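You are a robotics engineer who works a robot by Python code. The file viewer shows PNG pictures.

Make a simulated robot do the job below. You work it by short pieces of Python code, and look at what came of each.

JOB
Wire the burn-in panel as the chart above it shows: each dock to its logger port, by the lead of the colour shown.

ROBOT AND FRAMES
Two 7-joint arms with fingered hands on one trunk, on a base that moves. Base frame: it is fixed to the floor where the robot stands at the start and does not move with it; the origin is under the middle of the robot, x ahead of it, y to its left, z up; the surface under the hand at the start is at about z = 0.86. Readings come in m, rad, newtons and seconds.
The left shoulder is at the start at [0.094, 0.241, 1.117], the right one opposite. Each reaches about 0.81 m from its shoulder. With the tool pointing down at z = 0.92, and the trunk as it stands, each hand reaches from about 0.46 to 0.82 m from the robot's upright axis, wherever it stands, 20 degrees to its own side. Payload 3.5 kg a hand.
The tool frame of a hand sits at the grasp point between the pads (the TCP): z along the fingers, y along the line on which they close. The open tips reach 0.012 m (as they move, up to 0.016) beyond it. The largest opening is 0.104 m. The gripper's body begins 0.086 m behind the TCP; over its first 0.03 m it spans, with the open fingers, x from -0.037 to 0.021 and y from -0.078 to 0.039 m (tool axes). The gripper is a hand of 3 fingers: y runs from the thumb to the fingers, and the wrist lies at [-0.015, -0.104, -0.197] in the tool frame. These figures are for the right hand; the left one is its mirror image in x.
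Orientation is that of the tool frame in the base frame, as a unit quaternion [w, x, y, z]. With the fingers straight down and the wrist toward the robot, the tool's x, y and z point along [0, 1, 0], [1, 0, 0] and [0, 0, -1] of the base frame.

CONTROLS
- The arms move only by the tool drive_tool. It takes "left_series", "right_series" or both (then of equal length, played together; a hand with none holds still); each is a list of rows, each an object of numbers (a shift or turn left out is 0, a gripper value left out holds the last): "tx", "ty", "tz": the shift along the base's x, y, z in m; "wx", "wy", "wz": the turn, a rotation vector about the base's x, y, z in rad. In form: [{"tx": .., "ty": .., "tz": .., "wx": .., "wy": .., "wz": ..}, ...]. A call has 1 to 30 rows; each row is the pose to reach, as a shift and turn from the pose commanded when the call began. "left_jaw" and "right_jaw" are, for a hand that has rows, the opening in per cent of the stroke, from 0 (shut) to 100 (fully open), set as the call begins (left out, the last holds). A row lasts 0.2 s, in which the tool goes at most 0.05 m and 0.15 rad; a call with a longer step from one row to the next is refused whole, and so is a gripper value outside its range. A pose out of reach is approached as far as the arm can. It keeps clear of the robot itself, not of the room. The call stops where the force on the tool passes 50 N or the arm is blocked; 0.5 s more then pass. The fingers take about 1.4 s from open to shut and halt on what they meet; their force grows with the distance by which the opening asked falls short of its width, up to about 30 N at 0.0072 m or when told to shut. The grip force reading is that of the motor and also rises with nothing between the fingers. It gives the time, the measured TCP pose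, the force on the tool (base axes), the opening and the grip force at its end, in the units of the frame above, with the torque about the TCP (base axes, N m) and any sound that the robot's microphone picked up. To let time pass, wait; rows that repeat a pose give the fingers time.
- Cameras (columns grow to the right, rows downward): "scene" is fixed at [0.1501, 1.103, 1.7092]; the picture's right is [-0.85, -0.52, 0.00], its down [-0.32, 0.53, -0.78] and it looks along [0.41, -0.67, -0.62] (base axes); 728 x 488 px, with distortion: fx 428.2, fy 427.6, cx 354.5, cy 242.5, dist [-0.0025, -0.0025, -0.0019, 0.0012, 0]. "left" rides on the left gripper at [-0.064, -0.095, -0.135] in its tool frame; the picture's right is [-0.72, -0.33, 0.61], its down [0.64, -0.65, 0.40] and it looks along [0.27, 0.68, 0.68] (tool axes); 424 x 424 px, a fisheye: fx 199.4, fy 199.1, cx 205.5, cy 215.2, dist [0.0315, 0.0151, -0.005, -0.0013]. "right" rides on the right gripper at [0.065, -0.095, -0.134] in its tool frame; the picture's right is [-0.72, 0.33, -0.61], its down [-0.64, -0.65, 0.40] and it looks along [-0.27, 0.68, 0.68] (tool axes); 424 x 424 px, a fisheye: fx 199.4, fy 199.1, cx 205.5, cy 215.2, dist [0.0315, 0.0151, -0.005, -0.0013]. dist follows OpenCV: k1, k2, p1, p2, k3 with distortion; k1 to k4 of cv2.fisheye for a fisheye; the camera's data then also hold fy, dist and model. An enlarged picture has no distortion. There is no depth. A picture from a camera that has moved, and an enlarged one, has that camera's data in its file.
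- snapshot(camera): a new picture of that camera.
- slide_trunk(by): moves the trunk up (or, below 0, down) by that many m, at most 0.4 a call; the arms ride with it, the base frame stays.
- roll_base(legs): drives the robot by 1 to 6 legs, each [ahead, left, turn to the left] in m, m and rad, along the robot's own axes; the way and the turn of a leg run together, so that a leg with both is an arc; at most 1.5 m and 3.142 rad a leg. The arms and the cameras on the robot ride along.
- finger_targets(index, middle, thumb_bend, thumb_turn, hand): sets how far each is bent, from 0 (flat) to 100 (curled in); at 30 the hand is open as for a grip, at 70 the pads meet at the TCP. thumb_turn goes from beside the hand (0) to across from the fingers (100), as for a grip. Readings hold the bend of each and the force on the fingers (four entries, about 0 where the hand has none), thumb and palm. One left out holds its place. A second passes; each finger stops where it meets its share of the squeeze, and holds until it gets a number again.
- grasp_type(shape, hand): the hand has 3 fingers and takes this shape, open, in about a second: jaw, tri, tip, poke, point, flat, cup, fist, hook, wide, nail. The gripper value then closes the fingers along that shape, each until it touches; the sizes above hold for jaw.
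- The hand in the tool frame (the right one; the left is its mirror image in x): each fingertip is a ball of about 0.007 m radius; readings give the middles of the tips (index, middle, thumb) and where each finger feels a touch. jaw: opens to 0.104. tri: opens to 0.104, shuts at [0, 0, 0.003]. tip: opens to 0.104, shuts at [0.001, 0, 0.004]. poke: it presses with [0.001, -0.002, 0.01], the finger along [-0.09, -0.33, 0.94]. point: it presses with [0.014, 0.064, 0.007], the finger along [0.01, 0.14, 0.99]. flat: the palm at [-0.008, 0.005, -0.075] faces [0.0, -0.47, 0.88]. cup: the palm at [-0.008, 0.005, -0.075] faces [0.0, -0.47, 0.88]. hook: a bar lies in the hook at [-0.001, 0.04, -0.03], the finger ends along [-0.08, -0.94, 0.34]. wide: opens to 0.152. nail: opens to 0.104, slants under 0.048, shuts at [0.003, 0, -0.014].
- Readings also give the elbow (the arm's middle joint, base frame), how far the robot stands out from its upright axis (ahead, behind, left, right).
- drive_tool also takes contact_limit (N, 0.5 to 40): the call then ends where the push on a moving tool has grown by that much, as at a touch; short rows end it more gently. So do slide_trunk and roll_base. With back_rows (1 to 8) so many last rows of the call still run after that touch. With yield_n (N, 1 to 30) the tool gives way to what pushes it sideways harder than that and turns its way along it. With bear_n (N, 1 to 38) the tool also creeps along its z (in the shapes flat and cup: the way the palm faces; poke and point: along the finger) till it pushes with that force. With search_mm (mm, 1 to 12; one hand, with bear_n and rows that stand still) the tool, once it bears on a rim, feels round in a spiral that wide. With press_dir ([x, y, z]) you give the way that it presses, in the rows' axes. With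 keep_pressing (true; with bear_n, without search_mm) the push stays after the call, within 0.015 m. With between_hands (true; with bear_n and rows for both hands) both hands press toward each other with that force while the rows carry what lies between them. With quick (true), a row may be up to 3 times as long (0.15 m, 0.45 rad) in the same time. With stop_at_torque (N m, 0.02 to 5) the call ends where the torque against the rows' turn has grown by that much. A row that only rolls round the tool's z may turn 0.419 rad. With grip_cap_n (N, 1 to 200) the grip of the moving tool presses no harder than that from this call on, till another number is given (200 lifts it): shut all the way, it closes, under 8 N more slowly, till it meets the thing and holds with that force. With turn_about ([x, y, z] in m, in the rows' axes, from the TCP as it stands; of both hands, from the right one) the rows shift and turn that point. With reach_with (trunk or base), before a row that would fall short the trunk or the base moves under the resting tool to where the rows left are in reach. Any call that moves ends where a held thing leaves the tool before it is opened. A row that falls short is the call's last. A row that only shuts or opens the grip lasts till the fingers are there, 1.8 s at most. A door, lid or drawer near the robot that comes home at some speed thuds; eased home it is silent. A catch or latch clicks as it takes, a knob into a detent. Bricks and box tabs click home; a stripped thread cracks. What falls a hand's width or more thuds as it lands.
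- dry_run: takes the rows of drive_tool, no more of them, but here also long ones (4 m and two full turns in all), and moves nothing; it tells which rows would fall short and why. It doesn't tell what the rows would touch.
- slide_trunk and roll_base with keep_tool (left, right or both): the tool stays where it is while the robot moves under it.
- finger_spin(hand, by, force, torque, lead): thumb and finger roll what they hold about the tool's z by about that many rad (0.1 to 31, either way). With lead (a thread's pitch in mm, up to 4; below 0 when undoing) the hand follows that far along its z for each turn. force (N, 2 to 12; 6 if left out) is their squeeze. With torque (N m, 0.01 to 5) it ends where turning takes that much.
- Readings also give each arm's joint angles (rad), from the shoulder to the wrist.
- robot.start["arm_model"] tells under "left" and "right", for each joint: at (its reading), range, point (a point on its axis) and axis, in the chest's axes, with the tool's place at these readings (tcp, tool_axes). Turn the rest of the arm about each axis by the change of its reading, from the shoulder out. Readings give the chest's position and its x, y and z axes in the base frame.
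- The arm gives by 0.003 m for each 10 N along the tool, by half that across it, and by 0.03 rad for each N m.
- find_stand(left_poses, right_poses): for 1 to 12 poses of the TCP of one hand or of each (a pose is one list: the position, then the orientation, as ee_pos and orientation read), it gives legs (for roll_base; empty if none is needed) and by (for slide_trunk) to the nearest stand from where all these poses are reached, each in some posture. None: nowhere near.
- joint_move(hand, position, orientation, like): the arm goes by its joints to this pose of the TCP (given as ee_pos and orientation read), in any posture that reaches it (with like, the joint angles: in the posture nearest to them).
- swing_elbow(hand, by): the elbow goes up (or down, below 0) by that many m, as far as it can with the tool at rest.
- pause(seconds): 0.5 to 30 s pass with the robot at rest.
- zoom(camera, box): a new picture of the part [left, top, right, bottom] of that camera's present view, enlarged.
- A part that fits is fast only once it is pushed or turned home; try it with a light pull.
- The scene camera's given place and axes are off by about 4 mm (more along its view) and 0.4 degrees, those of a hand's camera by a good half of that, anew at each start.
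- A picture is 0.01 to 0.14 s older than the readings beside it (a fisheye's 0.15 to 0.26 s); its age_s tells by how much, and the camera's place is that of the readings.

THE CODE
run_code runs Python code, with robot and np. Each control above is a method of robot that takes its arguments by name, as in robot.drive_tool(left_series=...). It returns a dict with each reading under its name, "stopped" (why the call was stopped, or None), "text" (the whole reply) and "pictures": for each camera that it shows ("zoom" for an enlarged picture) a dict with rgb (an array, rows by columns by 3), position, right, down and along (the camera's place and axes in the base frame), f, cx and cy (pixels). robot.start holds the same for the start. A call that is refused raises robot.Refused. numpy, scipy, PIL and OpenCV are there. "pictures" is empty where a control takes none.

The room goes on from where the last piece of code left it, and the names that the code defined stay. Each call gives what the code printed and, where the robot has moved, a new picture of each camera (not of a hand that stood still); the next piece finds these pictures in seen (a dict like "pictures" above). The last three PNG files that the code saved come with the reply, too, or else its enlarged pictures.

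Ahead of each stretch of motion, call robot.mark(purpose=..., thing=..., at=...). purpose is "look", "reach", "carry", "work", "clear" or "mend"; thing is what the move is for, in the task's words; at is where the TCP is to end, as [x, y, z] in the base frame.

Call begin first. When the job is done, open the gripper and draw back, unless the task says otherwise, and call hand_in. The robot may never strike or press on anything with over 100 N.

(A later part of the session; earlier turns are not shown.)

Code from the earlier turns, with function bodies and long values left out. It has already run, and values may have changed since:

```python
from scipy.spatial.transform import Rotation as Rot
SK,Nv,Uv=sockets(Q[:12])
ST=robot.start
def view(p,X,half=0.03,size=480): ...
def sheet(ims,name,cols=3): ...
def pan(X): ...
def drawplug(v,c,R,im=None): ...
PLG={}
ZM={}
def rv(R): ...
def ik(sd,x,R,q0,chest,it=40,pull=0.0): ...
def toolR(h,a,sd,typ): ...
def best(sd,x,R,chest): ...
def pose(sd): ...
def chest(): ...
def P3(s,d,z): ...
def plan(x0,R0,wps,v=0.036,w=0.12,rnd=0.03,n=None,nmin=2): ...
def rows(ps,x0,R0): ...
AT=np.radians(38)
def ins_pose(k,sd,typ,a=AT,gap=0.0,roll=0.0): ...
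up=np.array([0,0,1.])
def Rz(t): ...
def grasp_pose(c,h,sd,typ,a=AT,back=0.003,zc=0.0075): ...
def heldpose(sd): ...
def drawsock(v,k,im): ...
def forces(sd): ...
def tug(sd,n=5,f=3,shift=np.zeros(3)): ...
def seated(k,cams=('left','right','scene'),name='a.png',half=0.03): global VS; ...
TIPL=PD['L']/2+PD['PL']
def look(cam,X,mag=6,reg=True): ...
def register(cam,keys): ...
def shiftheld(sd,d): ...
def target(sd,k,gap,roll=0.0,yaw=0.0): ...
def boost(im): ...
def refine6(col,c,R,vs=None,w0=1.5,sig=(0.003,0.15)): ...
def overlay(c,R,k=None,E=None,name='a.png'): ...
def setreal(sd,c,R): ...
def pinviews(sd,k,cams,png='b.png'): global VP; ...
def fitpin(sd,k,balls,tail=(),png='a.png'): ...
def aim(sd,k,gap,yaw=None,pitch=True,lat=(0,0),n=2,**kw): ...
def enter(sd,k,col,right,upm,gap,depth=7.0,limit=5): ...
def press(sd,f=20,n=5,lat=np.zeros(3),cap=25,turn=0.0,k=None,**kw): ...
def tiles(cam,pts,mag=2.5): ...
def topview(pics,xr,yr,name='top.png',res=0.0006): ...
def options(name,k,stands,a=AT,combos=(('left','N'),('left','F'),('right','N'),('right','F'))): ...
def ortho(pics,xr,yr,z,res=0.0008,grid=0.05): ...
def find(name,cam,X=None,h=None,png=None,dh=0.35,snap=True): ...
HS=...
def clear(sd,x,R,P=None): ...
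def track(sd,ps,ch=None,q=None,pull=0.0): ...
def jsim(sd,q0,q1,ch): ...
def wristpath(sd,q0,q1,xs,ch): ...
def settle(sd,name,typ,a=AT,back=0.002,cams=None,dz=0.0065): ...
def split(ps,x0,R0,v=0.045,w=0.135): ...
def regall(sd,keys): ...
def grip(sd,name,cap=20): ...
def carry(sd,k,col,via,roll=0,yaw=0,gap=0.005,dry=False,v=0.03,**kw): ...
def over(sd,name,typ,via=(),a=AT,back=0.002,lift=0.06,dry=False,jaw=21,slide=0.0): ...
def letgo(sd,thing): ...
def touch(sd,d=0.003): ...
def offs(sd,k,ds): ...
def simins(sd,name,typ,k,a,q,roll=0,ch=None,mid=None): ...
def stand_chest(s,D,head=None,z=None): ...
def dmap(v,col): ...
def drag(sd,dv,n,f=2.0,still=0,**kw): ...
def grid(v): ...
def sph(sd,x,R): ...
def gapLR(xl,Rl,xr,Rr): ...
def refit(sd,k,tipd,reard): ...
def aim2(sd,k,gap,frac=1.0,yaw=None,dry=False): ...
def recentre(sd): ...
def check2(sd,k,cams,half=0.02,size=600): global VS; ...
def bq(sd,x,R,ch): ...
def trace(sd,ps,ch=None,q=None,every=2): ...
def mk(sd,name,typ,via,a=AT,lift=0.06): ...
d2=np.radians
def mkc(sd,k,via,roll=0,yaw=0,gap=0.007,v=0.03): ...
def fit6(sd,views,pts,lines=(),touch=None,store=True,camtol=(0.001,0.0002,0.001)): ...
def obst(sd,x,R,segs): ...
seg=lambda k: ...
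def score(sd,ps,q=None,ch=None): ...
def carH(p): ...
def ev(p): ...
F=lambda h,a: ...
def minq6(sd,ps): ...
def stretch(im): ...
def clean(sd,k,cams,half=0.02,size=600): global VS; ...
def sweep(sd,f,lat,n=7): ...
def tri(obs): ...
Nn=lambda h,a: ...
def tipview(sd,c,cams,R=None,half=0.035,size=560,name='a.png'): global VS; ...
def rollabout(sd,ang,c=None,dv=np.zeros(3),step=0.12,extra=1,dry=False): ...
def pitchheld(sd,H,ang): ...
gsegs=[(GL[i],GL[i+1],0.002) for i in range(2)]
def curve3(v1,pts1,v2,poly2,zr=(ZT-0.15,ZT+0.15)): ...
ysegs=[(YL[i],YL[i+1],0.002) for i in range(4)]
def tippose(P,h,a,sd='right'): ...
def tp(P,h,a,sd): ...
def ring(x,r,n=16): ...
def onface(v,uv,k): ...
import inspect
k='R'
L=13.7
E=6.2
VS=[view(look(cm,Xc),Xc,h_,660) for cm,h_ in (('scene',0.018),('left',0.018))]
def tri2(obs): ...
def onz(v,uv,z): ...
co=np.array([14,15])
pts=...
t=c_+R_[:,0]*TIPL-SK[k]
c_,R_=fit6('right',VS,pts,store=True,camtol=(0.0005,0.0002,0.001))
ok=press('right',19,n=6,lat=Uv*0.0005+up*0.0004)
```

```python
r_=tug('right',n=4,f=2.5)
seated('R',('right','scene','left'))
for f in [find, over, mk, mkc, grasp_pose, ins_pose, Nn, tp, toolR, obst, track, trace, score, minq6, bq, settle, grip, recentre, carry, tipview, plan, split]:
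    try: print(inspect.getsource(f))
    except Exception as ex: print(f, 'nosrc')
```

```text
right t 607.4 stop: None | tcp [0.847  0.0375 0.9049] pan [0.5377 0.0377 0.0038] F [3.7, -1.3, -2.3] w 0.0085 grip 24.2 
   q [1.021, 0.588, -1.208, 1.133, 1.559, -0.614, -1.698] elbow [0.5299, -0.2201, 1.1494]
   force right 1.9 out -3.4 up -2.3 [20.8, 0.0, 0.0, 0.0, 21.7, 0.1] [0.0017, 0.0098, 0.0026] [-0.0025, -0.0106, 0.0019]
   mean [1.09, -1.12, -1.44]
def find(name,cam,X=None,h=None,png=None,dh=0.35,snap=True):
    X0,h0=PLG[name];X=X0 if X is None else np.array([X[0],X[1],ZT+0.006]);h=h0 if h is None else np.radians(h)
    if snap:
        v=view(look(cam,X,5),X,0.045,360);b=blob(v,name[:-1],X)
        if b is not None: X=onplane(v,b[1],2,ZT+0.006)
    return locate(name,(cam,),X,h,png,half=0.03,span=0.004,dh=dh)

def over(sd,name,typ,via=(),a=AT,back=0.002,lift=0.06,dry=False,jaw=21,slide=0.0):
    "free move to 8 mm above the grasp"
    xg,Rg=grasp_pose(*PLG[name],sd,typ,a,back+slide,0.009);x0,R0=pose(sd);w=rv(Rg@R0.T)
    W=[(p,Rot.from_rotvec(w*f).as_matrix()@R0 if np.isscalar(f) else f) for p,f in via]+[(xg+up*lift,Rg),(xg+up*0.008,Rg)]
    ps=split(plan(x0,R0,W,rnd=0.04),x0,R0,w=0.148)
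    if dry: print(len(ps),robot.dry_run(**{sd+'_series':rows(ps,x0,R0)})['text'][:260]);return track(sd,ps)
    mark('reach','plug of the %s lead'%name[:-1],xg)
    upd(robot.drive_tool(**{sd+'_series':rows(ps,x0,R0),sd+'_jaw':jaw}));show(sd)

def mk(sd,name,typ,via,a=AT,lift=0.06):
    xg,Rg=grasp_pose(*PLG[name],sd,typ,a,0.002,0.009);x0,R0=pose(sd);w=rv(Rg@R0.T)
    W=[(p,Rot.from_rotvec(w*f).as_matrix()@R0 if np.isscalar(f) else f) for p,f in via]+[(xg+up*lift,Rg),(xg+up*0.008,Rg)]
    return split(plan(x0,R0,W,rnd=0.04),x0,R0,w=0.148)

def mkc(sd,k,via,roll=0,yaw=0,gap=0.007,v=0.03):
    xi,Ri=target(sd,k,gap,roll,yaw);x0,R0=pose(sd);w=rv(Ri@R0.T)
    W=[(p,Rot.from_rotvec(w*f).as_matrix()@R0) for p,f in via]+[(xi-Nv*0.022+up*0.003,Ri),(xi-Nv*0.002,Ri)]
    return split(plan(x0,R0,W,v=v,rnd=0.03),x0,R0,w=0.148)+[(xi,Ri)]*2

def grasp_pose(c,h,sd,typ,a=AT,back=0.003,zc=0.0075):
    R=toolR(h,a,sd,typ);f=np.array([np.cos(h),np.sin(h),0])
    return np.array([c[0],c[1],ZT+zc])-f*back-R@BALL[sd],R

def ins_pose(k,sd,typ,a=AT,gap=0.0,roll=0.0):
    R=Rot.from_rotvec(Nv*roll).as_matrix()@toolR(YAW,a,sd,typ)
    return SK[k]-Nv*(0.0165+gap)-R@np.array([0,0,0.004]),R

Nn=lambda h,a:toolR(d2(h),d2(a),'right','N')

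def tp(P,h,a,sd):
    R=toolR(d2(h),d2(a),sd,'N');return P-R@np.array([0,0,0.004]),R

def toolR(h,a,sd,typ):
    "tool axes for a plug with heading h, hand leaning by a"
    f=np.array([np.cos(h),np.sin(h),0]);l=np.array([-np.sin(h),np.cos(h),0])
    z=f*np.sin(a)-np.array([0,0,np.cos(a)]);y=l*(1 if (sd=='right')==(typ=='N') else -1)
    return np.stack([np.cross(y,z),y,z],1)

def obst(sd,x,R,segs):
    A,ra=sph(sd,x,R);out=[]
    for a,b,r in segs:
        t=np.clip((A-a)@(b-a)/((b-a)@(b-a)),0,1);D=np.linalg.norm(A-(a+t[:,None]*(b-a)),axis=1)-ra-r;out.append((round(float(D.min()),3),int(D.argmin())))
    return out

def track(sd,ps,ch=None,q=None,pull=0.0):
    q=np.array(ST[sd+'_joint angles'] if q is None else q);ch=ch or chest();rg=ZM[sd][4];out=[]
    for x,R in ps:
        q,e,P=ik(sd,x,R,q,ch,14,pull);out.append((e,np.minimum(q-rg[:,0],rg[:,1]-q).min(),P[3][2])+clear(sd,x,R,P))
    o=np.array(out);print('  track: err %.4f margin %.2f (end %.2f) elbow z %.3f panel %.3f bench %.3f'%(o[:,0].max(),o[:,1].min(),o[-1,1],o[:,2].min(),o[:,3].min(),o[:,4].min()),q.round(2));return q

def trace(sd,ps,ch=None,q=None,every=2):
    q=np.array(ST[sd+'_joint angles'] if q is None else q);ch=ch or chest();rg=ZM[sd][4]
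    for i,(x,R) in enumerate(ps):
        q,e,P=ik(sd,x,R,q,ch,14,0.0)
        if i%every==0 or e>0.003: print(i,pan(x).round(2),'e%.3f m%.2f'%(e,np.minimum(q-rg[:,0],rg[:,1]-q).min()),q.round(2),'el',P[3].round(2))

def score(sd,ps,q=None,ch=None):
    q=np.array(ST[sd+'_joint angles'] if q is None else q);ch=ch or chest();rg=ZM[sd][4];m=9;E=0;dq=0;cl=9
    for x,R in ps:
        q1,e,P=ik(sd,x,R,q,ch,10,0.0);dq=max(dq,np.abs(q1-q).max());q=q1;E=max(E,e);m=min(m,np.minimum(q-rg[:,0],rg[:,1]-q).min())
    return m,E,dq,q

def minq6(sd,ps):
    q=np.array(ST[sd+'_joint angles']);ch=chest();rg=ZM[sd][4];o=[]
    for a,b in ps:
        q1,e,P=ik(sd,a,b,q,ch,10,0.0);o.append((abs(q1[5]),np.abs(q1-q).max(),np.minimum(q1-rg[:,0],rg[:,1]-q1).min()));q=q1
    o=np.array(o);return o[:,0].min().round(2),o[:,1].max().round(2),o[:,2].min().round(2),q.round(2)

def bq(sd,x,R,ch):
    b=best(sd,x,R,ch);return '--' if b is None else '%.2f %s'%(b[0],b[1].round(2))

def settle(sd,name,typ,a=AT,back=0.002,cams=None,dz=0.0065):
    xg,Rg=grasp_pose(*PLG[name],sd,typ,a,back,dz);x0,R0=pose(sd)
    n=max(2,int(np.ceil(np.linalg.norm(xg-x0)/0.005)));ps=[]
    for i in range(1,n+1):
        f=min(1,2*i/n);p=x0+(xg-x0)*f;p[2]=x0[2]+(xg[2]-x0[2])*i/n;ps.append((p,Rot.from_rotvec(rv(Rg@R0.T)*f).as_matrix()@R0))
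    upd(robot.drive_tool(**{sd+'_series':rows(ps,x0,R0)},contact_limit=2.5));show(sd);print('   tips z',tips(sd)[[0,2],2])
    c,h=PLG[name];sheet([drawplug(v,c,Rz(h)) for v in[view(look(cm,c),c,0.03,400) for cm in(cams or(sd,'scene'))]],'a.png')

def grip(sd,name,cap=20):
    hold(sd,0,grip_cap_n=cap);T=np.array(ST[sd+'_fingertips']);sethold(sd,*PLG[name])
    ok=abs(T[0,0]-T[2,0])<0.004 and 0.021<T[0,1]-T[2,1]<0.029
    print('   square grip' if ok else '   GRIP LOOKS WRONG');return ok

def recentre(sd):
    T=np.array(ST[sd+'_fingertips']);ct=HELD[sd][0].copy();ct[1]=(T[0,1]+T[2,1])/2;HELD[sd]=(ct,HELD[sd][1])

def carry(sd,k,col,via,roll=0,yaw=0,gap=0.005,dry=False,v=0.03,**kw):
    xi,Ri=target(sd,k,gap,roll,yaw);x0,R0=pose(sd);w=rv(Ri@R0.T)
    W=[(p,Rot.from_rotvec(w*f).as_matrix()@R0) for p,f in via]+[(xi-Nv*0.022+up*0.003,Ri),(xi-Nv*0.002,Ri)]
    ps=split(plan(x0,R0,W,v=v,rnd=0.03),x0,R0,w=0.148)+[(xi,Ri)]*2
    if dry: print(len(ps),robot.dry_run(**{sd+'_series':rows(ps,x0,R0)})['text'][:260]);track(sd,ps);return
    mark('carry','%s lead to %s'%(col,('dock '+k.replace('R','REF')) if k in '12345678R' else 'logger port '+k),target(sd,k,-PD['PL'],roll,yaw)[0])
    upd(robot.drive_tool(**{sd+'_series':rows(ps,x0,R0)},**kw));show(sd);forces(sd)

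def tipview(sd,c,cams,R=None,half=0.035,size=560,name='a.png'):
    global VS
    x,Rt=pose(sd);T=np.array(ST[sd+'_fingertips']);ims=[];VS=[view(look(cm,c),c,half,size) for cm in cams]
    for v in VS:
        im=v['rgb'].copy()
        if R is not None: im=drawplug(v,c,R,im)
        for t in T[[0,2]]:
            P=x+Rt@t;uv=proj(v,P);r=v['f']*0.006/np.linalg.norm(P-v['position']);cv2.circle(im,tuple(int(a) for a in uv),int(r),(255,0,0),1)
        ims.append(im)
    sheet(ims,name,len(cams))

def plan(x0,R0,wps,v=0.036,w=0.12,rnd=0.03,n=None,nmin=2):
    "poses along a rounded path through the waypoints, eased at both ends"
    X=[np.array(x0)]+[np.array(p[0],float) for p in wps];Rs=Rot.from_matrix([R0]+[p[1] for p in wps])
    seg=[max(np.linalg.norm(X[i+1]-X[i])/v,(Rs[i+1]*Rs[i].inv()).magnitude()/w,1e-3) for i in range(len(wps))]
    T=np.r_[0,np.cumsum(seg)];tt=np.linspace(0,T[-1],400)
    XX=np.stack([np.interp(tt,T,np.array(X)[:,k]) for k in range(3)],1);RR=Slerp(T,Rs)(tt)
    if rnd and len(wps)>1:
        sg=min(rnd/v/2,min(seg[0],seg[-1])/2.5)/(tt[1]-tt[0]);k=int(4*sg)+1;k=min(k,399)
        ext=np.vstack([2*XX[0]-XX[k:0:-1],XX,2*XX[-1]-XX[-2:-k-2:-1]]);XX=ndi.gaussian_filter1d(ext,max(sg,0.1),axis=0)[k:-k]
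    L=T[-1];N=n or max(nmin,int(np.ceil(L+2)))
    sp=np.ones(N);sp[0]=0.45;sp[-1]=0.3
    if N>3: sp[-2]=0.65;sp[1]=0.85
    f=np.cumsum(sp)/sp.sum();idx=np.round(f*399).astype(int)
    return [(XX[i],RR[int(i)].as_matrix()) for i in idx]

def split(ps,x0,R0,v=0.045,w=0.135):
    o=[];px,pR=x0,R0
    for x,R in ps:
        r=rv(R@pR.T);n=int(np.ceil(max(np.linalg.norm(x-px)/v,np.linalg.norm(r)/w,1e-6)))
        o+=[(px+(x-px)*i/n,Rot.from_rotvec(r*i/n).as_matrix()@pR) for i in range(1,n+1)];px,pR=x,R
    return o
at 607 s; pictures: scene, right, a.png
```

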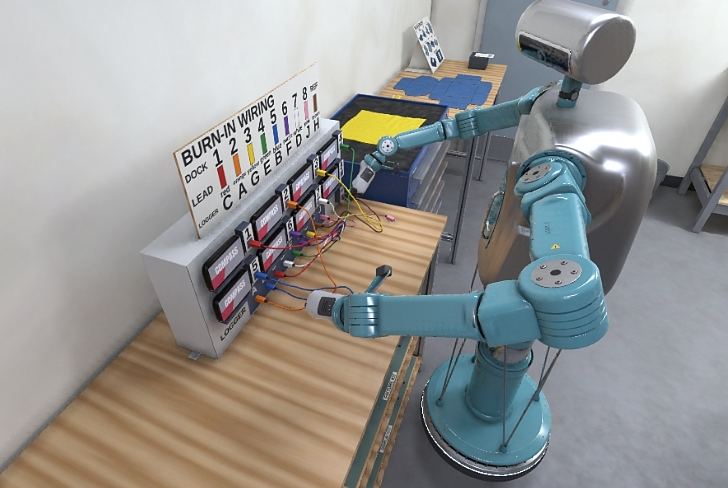

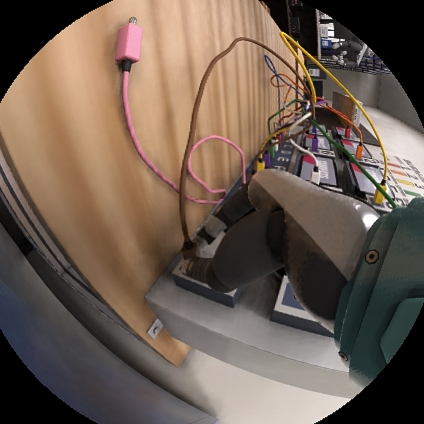

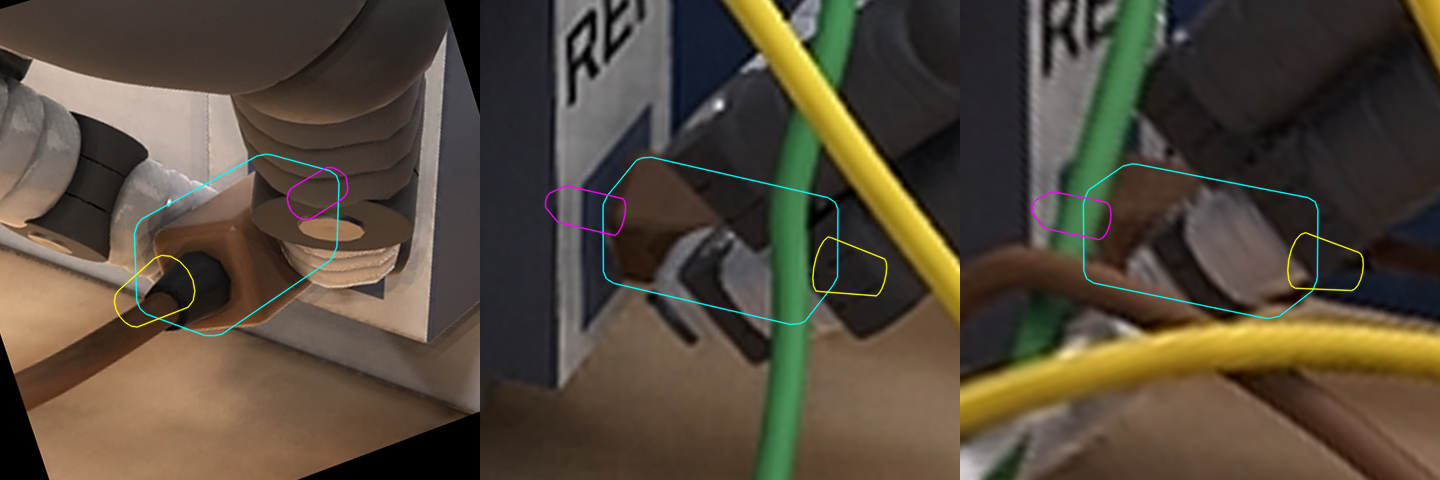

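```python
print(AT, gsegs, ysegs, {k_:np.round(pan(SK[k_]),3) for k_ in '348RJH'})
print(find('pink2','scene',(0.678,0.027),169,png='b.png'))
print(PLG['pink2'],pan(PLG['pink2'][0]))
Xc=P3(0.48,0.13,0.95)
v1=view(look('scene',Xc,mag=3.5),Xc,0.17,900);v2=view(look('left',Xc,mag=3),Xc,0.17,900)
sheet([v1['rgb'],v2['rgb']],'a.png',2)
```

```text
0.6632251157578453 [(array([0.8245, 0.0362, 1.096 ]), array([0.8042, 0.0478, 1.083 ]), 0.002), (array([0.8042, 0.0478, 1.083 ]), array([0.7394, 0.2293, 0.971 ]), 0.002)] [(array([0.7694, 0.2331, 1.0914]), array([0.7309, 0.2097, 1.0679]), 0.002), (array([0.7309, 0.2097, 1.0679]), array([0.6731, 0.2087, 1.0087]), 0.002), (array([0.6731, 0.2087, 1.0087]), array([0.6331, 0.1694, 0.9432]), 0.002), (array([0.6331, 0.1694, 0.9432]), array([0.6906, 0.1867, 0.98  ]), 0.002)] {'3': array([0.355, 0.022, 0.195]), '4': array([0.535, 0.022, 0.195]), '8': array([0.535, 0.022, 0.095]), 'R': array([0.535, 0.022, 0.   ]), 'J': array([ 0.4, -0. ,  0. ]), 'H': array([0.35, 0.  , 0.  ])}
   pink2 scene [0.6782 0.027  0.867 ] 169.0 deg, err 0.05, edges 1.00
[array([[[173, 143, 109],
        [172, 142, 108],
        [172, 142, 108],
        ...,
        [195, 161, 125],
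        [194, 161, 125],
        [194, 160, 125]],

       [[174, 144, 111],
        [173, 143, 110],
        [173, 143, 109],
        ...,
        [194, 160, 123],
        [193, 159, 123],
        [193, 159, 123]],

       [[175, 145, 112],
        [175, 145, 111],
        [175, 145, 111],
        ...,
        [193, 159, 122],
        [193, 159, 122],
        [193, 159, 122]],

       ...,

       [[ 93,  65,  33],
        [ 98,  70,  30],
        [101,  73,  27],
        ...,
        [208, 176, 145],
        [208, 175, 144],
        [208, 175, 144]],

       [[ 93,  64,  33],
        [ 97,  69,  32],
        [100,  72,  28],
        ...,
        [207, 175, 144],
        [207, 175, 144],
        [207, 174, 143]],

       [[ 91,  63,  34],
        [ 97,  68,  33],
        [ 99,  70,  29],
        ...,
        [207, 174, 143],
        [207, 174, 143],
        [207, 174, 143]]], shape=(360, 360, 3), dtype=uint8)]
(array([0.6782, 0.027 , 0.867 ]), np.float64(2.949779756935683)) [ 0.5185  0.2057 -0.0341]
at 607 s; pictures: b.png, a.png
```

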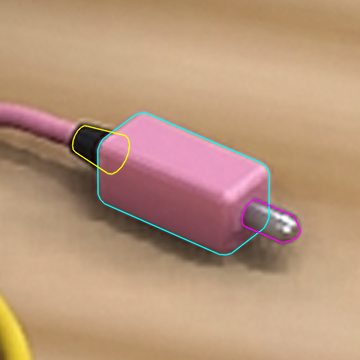

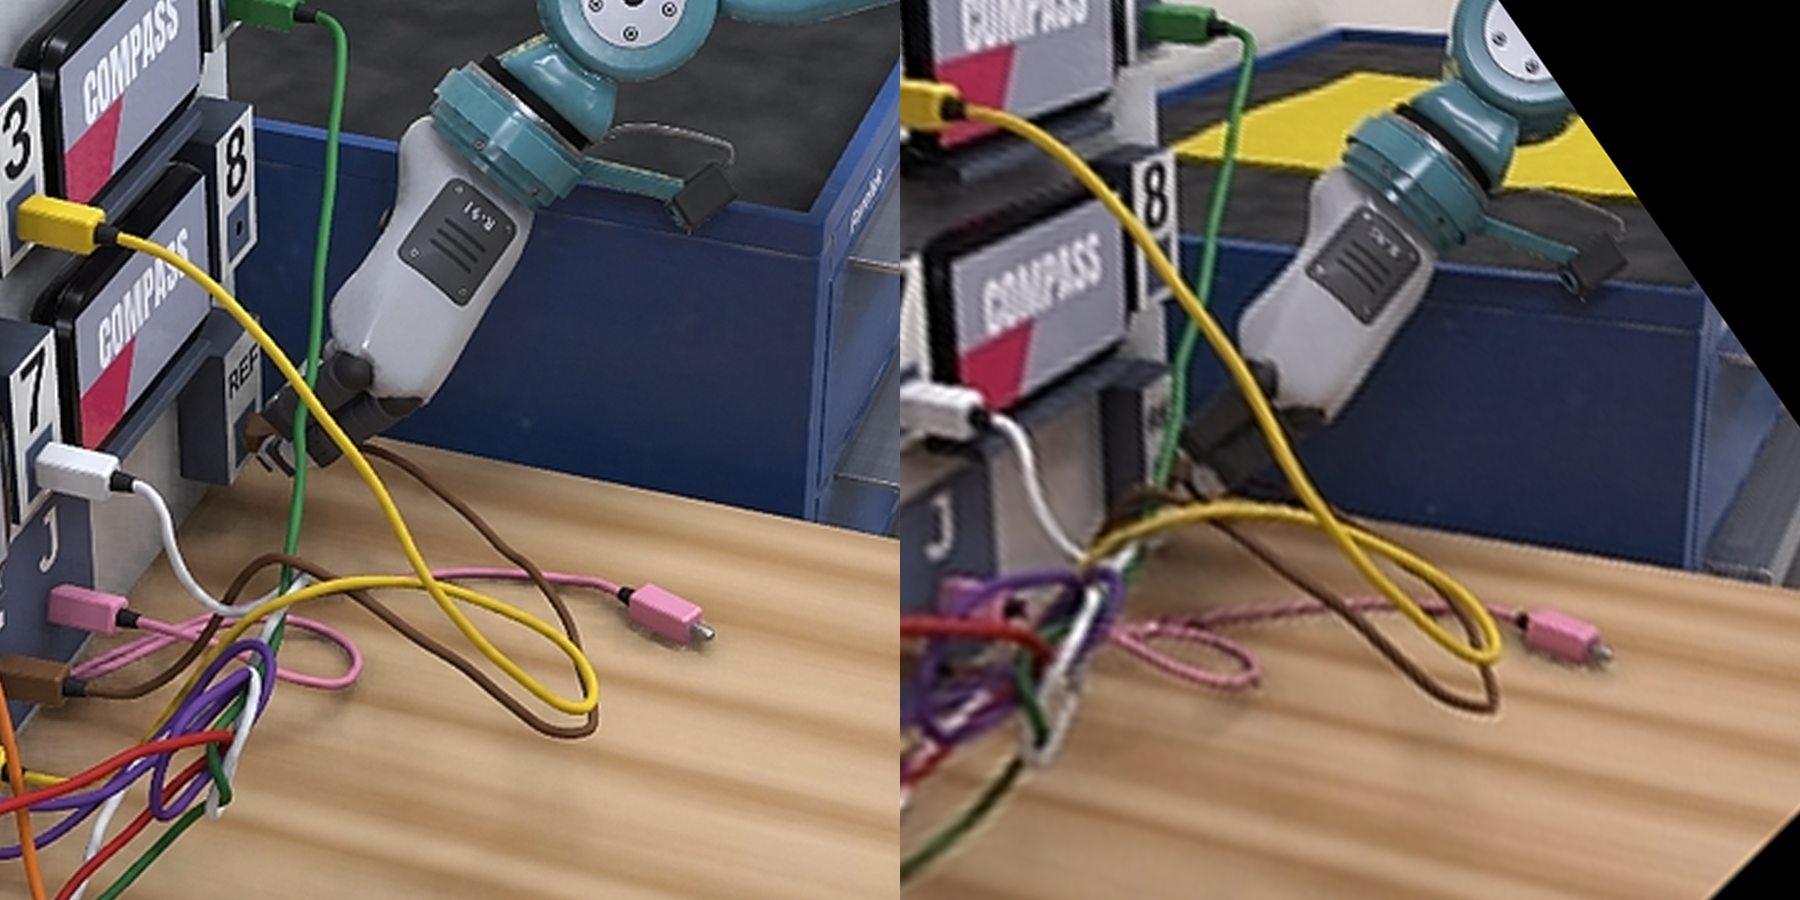

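```python
print(HS.round(3))
def cartd(sd,x,R,P=None):
    C,r=sph(sd,x,R)
    if P is not None:
        C=np.vstack([C,[P[5]+(P[3]-P[5])*f for f in(0,.33,.66,1)]]);r=np.r_[r,.05,.05,.055,.065]
    s=(C-SK['A'])@Uv;d=-(C-SK['A'])@Nv;z=C[:,2]
    D=np.sqrt(np.maximum(0.656-s,0)**2+np.maximum(d-0.26,0)**2+np.maximum(z-0.979,0)**2)-r
    return D.min()
gp=[(SK['4'],SK['4']-Nv*0.036,0.009)]
ch=chest();q0=np.array(ST['right_joint angles'])
print('now cart',cartd('right',*pose('right')))
for a in (0,12,25,38):
    for roll in (0,30,45,60,75,90,105):
        x_,R_=ins_pose('8','right','F',d2(a),0.0,d2(roll));b=best('right',x_,R_,ch)
        print(a,roll,'green',min(o[0] for o in obst('right',x_,R_,gsegs+gp)),'cart %.3f'%cartd('right',x_,R_),'panel %.3f'%clear('right',x_,R_)[0],bq('right',x_,R_,ch))
```

```text
[[ 0.     0.018  0.003  0.009]
 [ 0.    -0.02   0.003  0.009]
 [ 0.     0.04  -0.02   0.011]
 [-0.011  0.03  -0.022  0.011]
 [ 0.     0.035 -0.06   0.018]
 [ 0.    -0.035 -0.03   0.013]
 [ 0.    -0.05  -0.07   0.022]
 [-0.005 -0.02  -0.1    0.035]
 [-0.008 -0.05  -0.13   0.04 ]
 [-0.015 -0.104 -0.197  0.045]
 [ 0.069 -0.105 -0.144  0.014]
 [ 0.04  -0.1   -0.165  0.01 ]]
now cart 0.00012268417032734215
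0 0 green -0.024 cart 0.080 panel -0.068 --
0 30 green -0.018 cart 0.062 panel -0.068 0.21 [ 1.53  0.21 -1.63  0.59 -1.68  1.48 -1.17]
0 45 green -0.01 cart 0.045 panel -0.068 0.21 [ 1.47  0.31 -1.48  0.59 -1.56  1.42 -1.31]
0 60 green 0.013 cart 0.034 panel -0.007 0.03 [ 1.4   0.31 -1.3   0.41 -1.44  1.42 -1.54]
0 75 green 0.036 cart 0.032 panel -0.007 --
0 90 green 0.051 cart 0.006 panel 0.002 --
0 105 green 0.063 cart -0.017 panel -0.003 --
12 0 green -0.023 cart 0.080 panel -0.036 0.41 [ 1.58  0.07 -1.93  0.79 -1.96  1.59 -0.71]
12 30 green -0.017 cart 0.062 panel 0.006 0.65 [ 1.54  0.41 -1.66  1.04 -1.8   1.36 -0.78]
12 45 green -0.01 cart 0.046 panel -0.036 0.66 [ 1.44  0.52 -1.49  1.05 -1.68  1.26 -0.91]
12 60 green 0.012 cart 0.034 panel 0.006 0.59 [ 1.31  0.57 -1.31  0.98 -1.53  1.19 -1.1 ]
12 75 green 0.035 cart 0.033 panel 0.006 0.44 [ 1.19  0.55 -1.12  0.83 -1.35  1.19 -1.34]
12 90 green 0.051 cart 0.007 panel 0.006 0.13 [ 1.13  0.44 -0.92  0.51 -1.19  1.3  -1.63]
12 105 green 0.063 cart -0.014 panel 0.006 --
25 0 green -0.026 cart 0.079 panel 0.001 0.47 [ 1.61  0.18 -1.99  1.12 -2.09  1.54 -0.36]
25 30 green -0.016 cart 0.061 panel 0.006 0.73 [ 1.51  0.51 -1.67  1.32 -2.02  1.28 -0.42]
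25 45 green -0.007 cart 0.047 panel 0.006 0.83 [ 1.38  0.63 -1.48  1.33 -1.92  1.14 -0.53]
25 60 green 0.011 cart 0.038 panel 0.006 0.88 [ 1.24  0.69 -1.29  1.29 -1.76  1.02 -0.71]
25 75 green 0.032 cart 0.036 panel 0.006 0.80 [ 1.08  0.7  -1.09  1.19 -1.53  0.96 -0.95]
25 90 green 0.05 cart 0.012 panel 0.006 0.64 [ 0.94  0.64 -0.89  1.03 -1.29  0.99 -1.22]
25 105 green 0.062 cart -0.005 panel 0.006 0.40 [ 0.88  0.52 -0.7   0.78 -1.1   1.11 -1.47]
38 0 green -0.017 cart 0.078 panel 0.006 0.48 [ 1.61  0.23 -2.06  1.31 -2.27  1.53 -0.05]
38 30 green -0.012 cart 0.060 panel 0.006 0.58 [ 1.47  0.56 -1.7   1.49 -2.28  1.27 -0.08]
38 45 green -0.0 cart 0.049 panel 0.006 0.64 [ 1.32  0.67 -1.48  1.52 -2.22  1.11 -0.16]
38 60 green 0.015 cart 0.043 panel 0.006 0.67 [ 1.16  0.74 -1.27  1.49 -2.08  0.94 -0.29]
38 75 green 0.031 cart 0.041 panel 0.006 0.74 [ 1.13  0.8  -1.3   1.43 -1.76  0.69 -0.45]
38 90 green 0.048 cart 0.021 panel 0.006 0.85 [ 0.96  0.78 -1.11  1.32 -1.39  0.63 -0.81]
38 105 green 0.059 cart 0.001 panel 0.006 0.77 [ 0.72  0.63 -0.69  1.16 -1.24  0.8  -1.09]
at 607 s; pictures: none, as the robot has not moved
```

```python
x0,R0=pose('right')
for a in (15,20,25,30,35):
    xg,Rg=grasp_pose(*PLG['pink2'],'right','F',d2(a),0.002,0.009)
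    ps=mk('right','pink2','F',[(x0-R0[:,2]*0.045,0),(P3(0.52,0.15,0.97),0.5)],a=d2(a),lift=0.05)
    m,E_,dq,q=score('right',ps)
    print(a,len(ps),'m %.2f E %.3f dq %.2f'%(m,E_,dq),q.round(2),'cart %.3f'%min(cartd('right',*p) for p in ps[2:]),'end cart %.3f'%cartd('right',xg,Rg),'green',min(min(o[0] for o in obst('right',*p,gsegs+gp)) for p in ps),'best',bq('right',xg,Rg,ch))
    xi,Ri=ins_pose('8','right','F',d2(a),0.0,d2(70));w=rv(Ri@Rg.T);print('    turn',np.degrees(np.linalg.norm(w)).round(),(w/np.linalg.norm(w)).round(2))
```

```text
15 14 m 0.92 E 0.000 dq 0.16 [ 0.98  0.7  -1.24  1.29  1.79 -1.   -0.83] cart 0.040 end cart 0.037 green 0.044 best 0.88 [ 0.86  0.65 -1.04  1.27  1.66 -1.09 -0.83]
    turn 163.0 [ 0.    0.58 -0.81]
20 15 m 0.90 E 0.000 dq 0.15 [ 0.99  0.65 -1.23  1.17  1.87 -1.08 -0.87] cart 0.035 end cart 0.030 green 0.043 best 0.76 [ 0.84  0.58 -0.94  1.15  1.66 -1.22 -0.87]
    turn 163.0 [ 0.    0.58 -0.81]
25 15 m 0.82 E 0.000 dq 0.15 [ 1.    0.59 -1.23  1.04  1.94 -1.17 -0.92] cart 0.029 end cart 0.021 green 0.041 best 0.62 [ 0.96  0.57 -1.14  1.01 -1.27  1.2   2.21]
    turn 163.0 [ 0.    0.58 -0.81]
30 16 m 0.73 E 0.000 dq 0.15 [ 1.02  0.53 -1.22  0.88  2.   -1.27 -0.97] cart 0.020 end cart 0.012 green 0.04 best 0.46 [ 0.99  0.5  -1.16  0.84 -1.19  1.29  2.16]
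    turn 163.0 [ 0.    0.58 -0.81]
35 17 m 0.63 E 0.000 dq 0.15 [ 1.05  0.44 -1.22  0.68  2.05 -1.38 -1.03] cart 0.009 end cart 0.001 green 0.038 best 0.24 [ 1.02  0.41 -1.16  0.62 -1.15  1.4   2.09]
    turn 163.0 [ 0.    0.58 -0.81]
at 607 s; pictures: none, as the robot has not moved
```

```python
A8=d2(24);RL=d2(70)
via1=[(x0-R0[:,2]*0.045-Uv*0.002,0),(P3(0.522,0.15,0.955),0.6)]
ps=mk('right','pink2','F',via1,a=A8,lift=0.04)
print([round(cartd('right',*p),3) for p in ps]);q1=track('right',ps)
print(robot.dry_run(right_series=rows(ps,x0,R0))['text'][:200])
xg,Rg=grasp_pose(*PLG['pink2'],'right','F',A8,0.002,0.0045)
xi,Ri=ins_pose('8','right','F',A8,0.0095+0.008,RL);w=rv(Ri@Rg.T)
def chain(via):
    W=[(p,Rot.from_rotvec(w*f).as_matrix()@Rg) for p,f in via]+[(xi-Nv*0.022+up*0.003,Ri),(xi-Nv*0.002,Ri)]
    return split(plan(xg,Rg,W,v=0.03,rnd=0.03),xg,Rg,w=0.148)
p2=chain([(xg+up*0.035,0),(P3(0.525,0.20,0.97),0.25),(P3(0.535,0.17,1.0),0.75),(P3(0.535,0.12,1.0),1.0)])
print(len(p2));q=q1
for i,(x_,R_) in enumerate(p2):
    q,e_,P_=ik('right',x_,R_,q,ch,14,0.0);rg=ZM['right'][4]
    if i%2==0: print(i,pan(x_).round(3),'m%.2f'%np.minimum(q-rg[:,0],rg[:,1]-q).min(),q.round(2),'cart %.3f'%cartd('right',x_,R_,P_),'pan %.3f'%clear('right',x_,R_,P_)[0],'gr',min(o[0] for o in obst('right',x_,R_,gsegs+gp)),'ye',min(o[0] for o in obst('right',x_,R_,ysegs)))
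```

```text
[np.float64(0.008), np.float64(0.024), np.float64(0.042), np.float64(0.056), np.float64(0.067), np.float64(0.07), np.float64(0.072), np.float64(0.073), np.float64(0.072), np.float64(0.068), np.float64(0.063), np.float64(0.057), np.float64(0.043), np.float64(0.034), np.float64(0.031)]
  track: err 0.0000 margin 0.83 (end 0.85) elbow z 1.145 panel 0.036 bench 0.025 [ 1.    0.61 -1.23  1.07  1.93 -1.15 -0.91]
every row is in reach
right fingertips at the last pose, as now bent (base frame): [[0.678, 0.04, 0.879], [0.709, 0.021, 0.931], [0.679, 0.018, 0.878]]
29
0 [ 0.519  0.202 -0.019] m0.85 [ 1.    0.61 -1.23  1.07  1.93 -1.16 -0.91] cart 0.028 pan 0.078 gr 0.096 ye 0.113
2 [0.52  0.202 0.015] m0.85 [ 1.03  0.67 -1.22  1.17  1.95 -1.16 -0.72] cart 0.039 pan 0.079 gr 0.083 ye 0.113
4 [0.522 0.201 0.037] m0.87 [ 1.04  0.73 -1.21  1.22  2.   -1.13 -0.5 ] cart 0.040 pan 0.084 gr 0.08 ye 0.12
6 [0.524 0.2   0.059] m0.83 [ 1.04  0.79 -1.21  1.29  2.03 -1.08 -0.26] cart 0.047 pan 0.093 gr 0.076 ye 0.13
8 [0.526 0.197 0.072] m0.81 [ 1.04  0.84 -1.22  1.35  2.05 -1.02 -0.02] cart 0.049 pan 0.095 gr 0.076 ye 0.138
10 [0.528 0.192 0.077] m0.80 [ 1.03  0.89 -1.23  1.39  2.06 -0.95  0.2 ] cart 0.043 pan 0.090 gr 0.084 ye 0.143
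12 [0.529 0.187 0.082] m0.81 [ 1.03  0.93 -1.26  1.45  2.05 -0.87  0.45] cart 0.037 pan 0.089 gr 0.092 ye 0.147
14 [0.531 0.182 0.087] m0.84 [ 1.05  0.98 -1.31  1.51  2.02 -0.79  0.72] cart 0.034 pan 0.092 gr 0.102 ye 0.152
16 [0.533 0.177 0.092] m0.90 [ 1.09  1.02 -1.37  1.59  1.96 -0.71  1.04] cart 0.033 pan 0.097 gr 0.111 ye 0.156
18 [0.534 0.172 0.097] m0.85 [ 1.14  1.05 -1.43  1.66  1.87 -0.66  1.38] cart 0.034 pan 0.104 gr 0.109 ye 0.156
20 [0.535 0.161 0.099] m0.82 [ 1.2   1.06 -1.49  1.69  1.76 -0.64  1.73] cart 0.036 pan 0.107 gr 0.095 ye 0.156
22 [0.535 0.144 0.099] m0.82 [ 1.25  1.03 -1.54  1.69  1.66 -0.66  2.08] cart 0.036 pan 0.101 gr 0.078 ye 0.156
24 [0.535 0.127 0.099] m0.60 [ 1.3   0.98 -1.57  1.68  1.59 -0.71  2.4 ] cart 0.038 pan 0.084 gr 0.063 ye 0.159
26 [0.538 0.088 0.099] m0.59 [ 1.32  0.88 -1.55  1.5   1.67 -0.77  2.41] cart 0.037 pan 0.050 gr 0.041 ye 0.176
28 [0.538 0.06  0.096] m0.70 [ 1.32  0.79 -1.52  1.33  1.73 -0.8   2.31] cart 0.036 pan 0.025 gr 0.032 ye 0.188
at 607 s; pictures: scene
```

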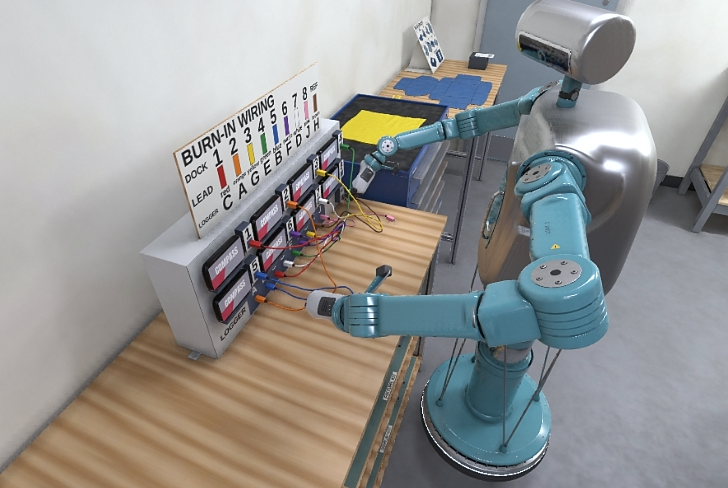

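```python
w0=letgo('right','brown plug in REF')
over('right','pink2','F',via=[(w0[0]-Uv*0.002,0),(P3(0.522,0.15,0.955),0.6)],a=A8,lift=0.04)
forces('right')
c,h=PLG['pink2'];tipview('right',c,('right','scene','left'),Rz(h))
seated('R',('right','scene','left'),name='b.png')
```

```text
right t 609.3 stop: None | tcp [0.8461 0.0392 0.903 ] pan [0.5359 0.0382 0.0019] F [-0.3, 0.2, 0.3] w 0.0211 grip 0.2 
   q [1.019, 0.588, -1.208, 1.134, 1.557, -0.614, -1.696] elbow [0.5299, -0.2201, 1.1494]
   fingers [0.0, 0.0, 0.1, 0.0, 0.0, 0.1] [[0.0001, 0.0187, 0.0044], [-0.0085, -0.0035, -0.0492], [-0.0014, -0.0191, 0.0033]]
right t 612.8 stop: None | tcp [0.6786 0.0282 0.883 ] pan [ 0.5173  0.2051 -0.0181] F [0.6, 0.6, -0.6] w 0.021 grip 0.1 
   q [0.981, 0.607, -1.197, 1.082, 1.906, -1.162, -0.906] elbow [0.5217, -0.2216, 1.1427]
   force right -0.5 out -0.7 up -0.6 [0.1, 0.0, 0.0, 0.1, 0.1, 0.1] [-0.0002, 0.0183, 0.0042] [-0.0005, -0.0198, 0.0026]
at 613 s; pictures: scene, right, a.png, b.png
```

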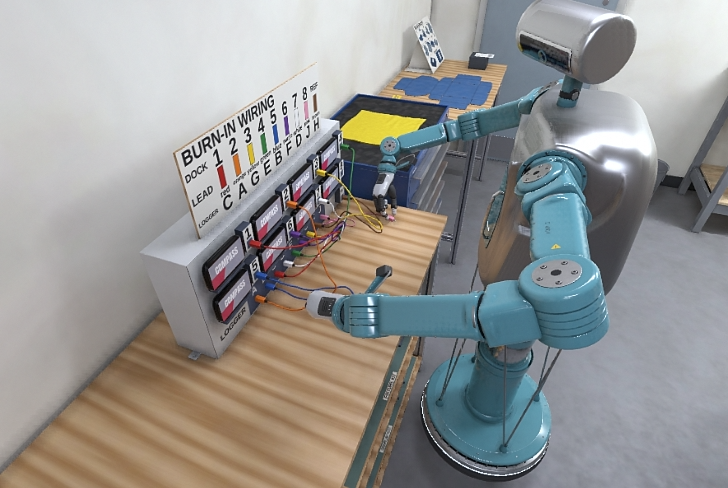

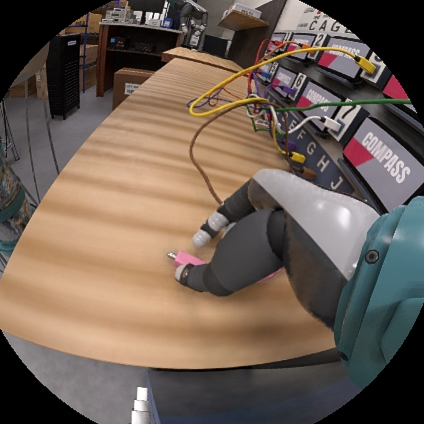

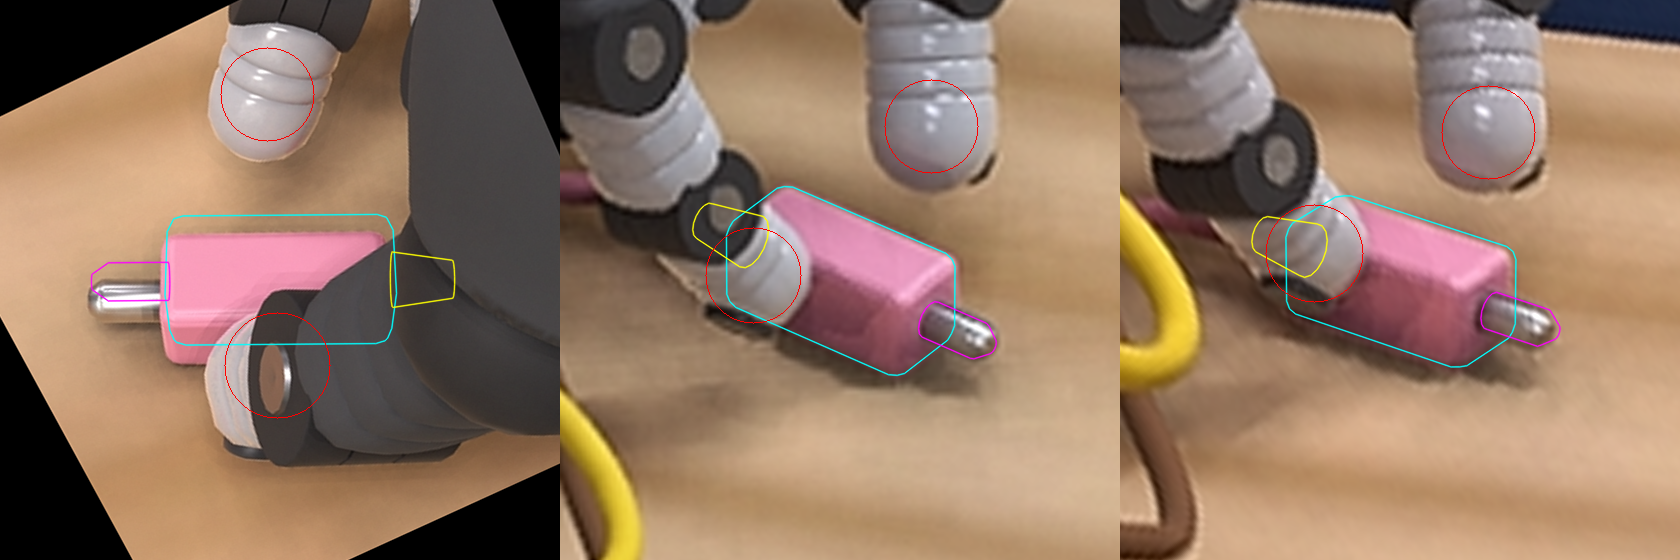

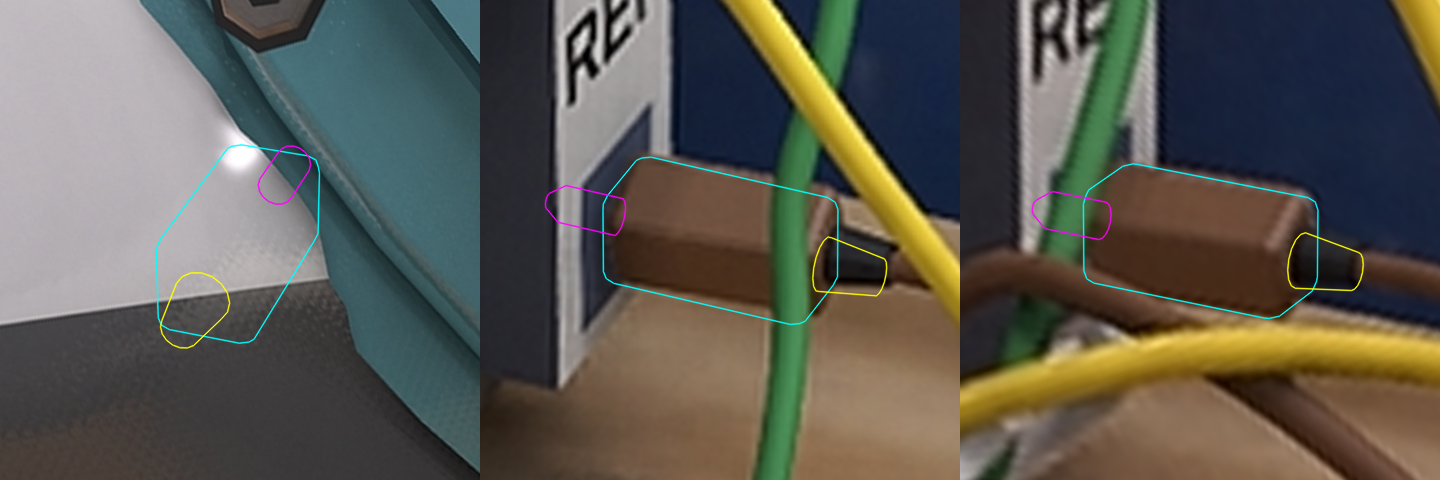

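```python
settle('right','pink2','F',a=A8,dz=0.0045,cams=('right','scene','left'))
ok=grip('right','pink2');recentre('right');forces('right')
c,Rp=heldpose('right');tipview('right',c,('right','scene','left'),Rp,name='b.png')
```

```text
right t 614.2 stop: stopped in row 4 (right hand): the force on the tool changed by as much as was asked; the commanded pose now lies on the row's line, as far along as the tool got | tcp [0.6843 0.027  0.8729] pan [ 0.5195  0.1997 -0.0282] F [-0.1, 0.0, -0.4] w 0.0239 grip 0.0 
   q [0.977, 0.576, -1.19, 1.012, 1.906, -1.173, -0.951] elbow [0.5198, -0.2162, 1.1404]
   tips z [0.8691 0.8702]
right t 615.7 stop: None | tcp [0.6844 0.027  0.8728] pan [ 0.5195  0.1996 -0.0283] F [0.3, 0.7, -0.2] w 0.007 grip 20.3 
   q [0.976, 0.578, -1.19, 1.018, 1.906, -1.171, -0.948] elbow [0.5198, -0.2162, 1.1404]
   fingers [20.1, 0.0, 0.0, 0.0, 20.1, 0.0] [[0.0017, 0.0094, 0.0038], [-0.0099, -0.003, -0.0531], [-0.0005, -0.0123, 0.0028]]
held at [ 0.0032 -0.0014  0.0078]
   square grip
   force right -0.6 out -0.4 up -0.2 [20.1, 0.0, 0.0, 0.0, 20.1, 0.0] [0.0017, 0.0094, 0.0038] [-0.0005, -0.0123, 0.0028]
at 616 s; pictures: scene, right, a.png, b.png
```

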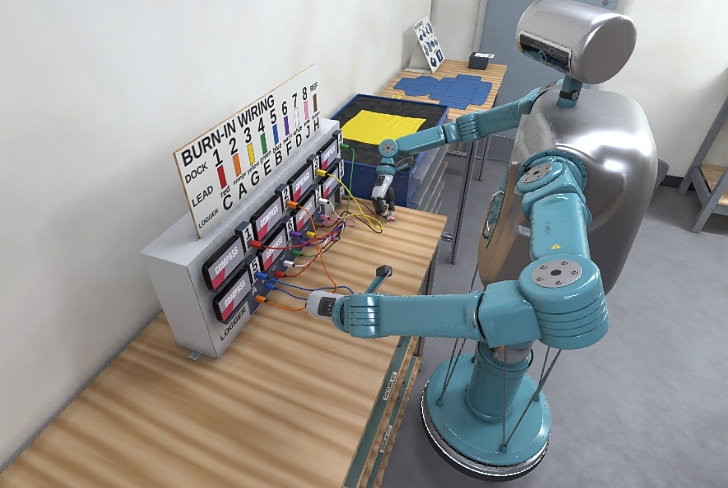

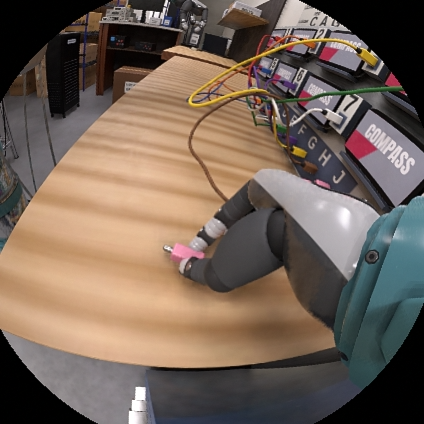

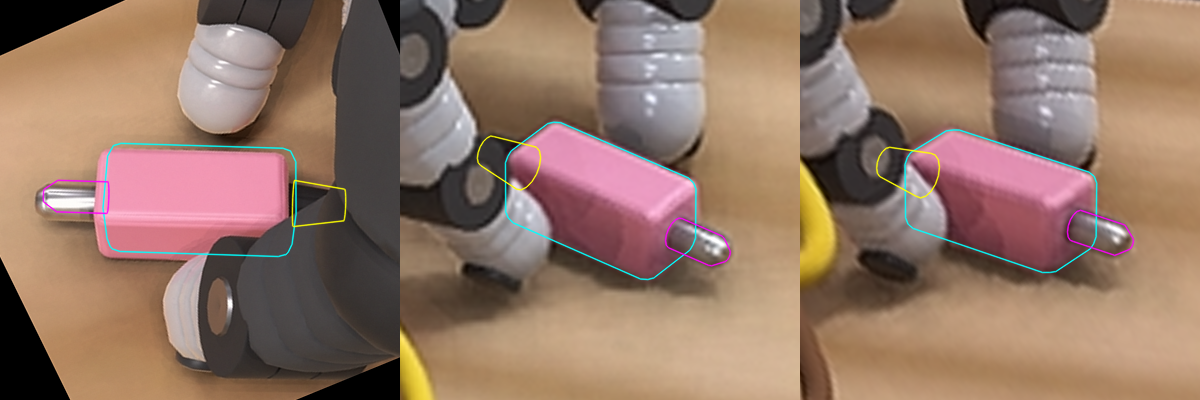

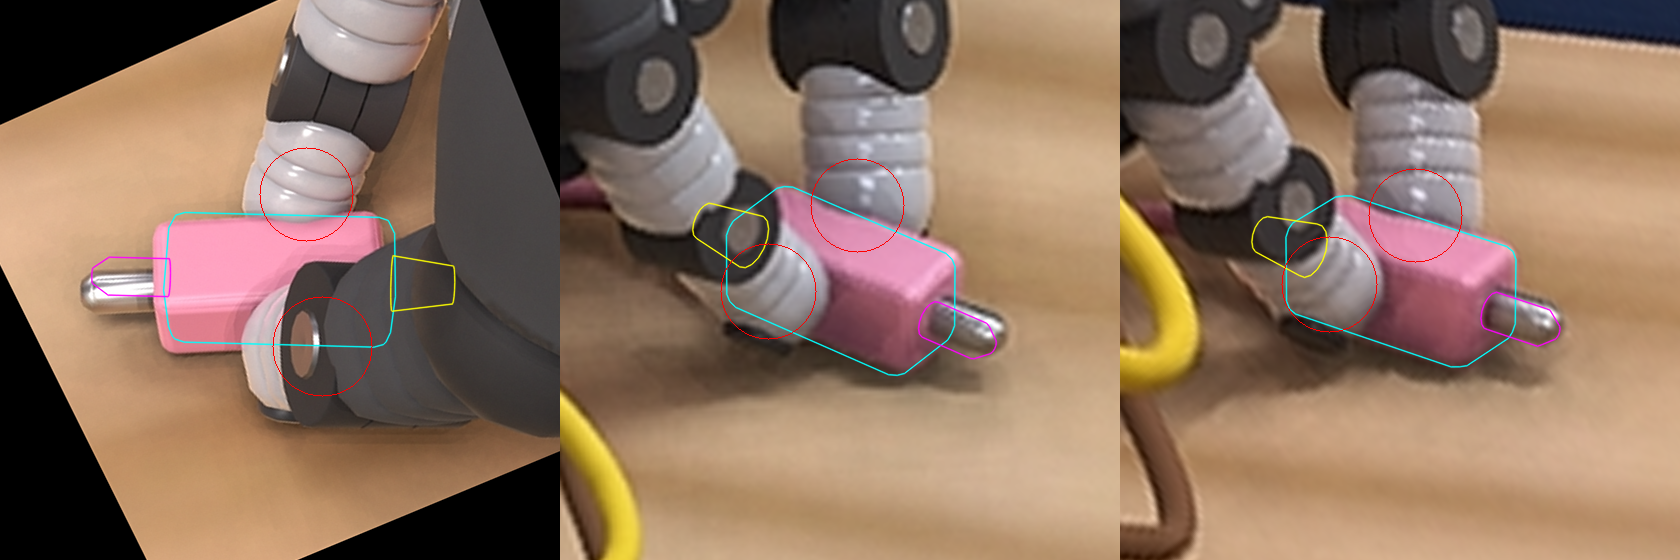

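```python
x0,R0=pose('right');xi,Ri=target('right','8',0.010,RL,0);w=rv(Ri@R0.T);print(np.degrees(np.linalg.norm(w)),w/np.linalg.norm(w))
via=[(x0+up*0.035,0.02),(P3(0.525,0.195,0.965),0.25),(P3(0.537,0.165,1.0),0.75),(P3(0.54,0.115,1.0),1.0)]
W=[(p,Rot.from_rotvec(w*f).as_matrix()@R0) for p,f in via]+[(xi-Nv*0.015+up*0.001,Ri),(xi,Ri)]
ps=split(plan(x0,R0,W,v=0.032,w=0.125,rnd=0.03),x0,R0,w=0.148);ps=ps+[ps[-1]]*(len(ps)<30)
print(len(ps),robot.dry_run(right_series=rows(ps,x0,R0))['text'][:200]);track('right',ps)
print('cart',min(cartd('right',*p) for p in ps),'green',min(min(o[0] for o in obst('right',*p,gsegs+gp)) for p in ps))
```

```text
162.76379181822978 [ 0.0046  0.5801 -0.8145]
29 every row is in reach
right fingertips at the last pose, as now bent (base frame): [[0.826, 0.03, 0.988], [0.801, -0.016, 1.016], [0.822, 0.037, 1.008]]
  track: err 0.0000 margin 0.55 (end 0.70) elbow z 1.144 panel 0.027 bench 0.030 [ 1.28  0.8  -1.46  1.33  1.7  -0.83  2.3 ]
cart 0.03058188046974098 green 0.035
at 616 s; pictures: scene
```

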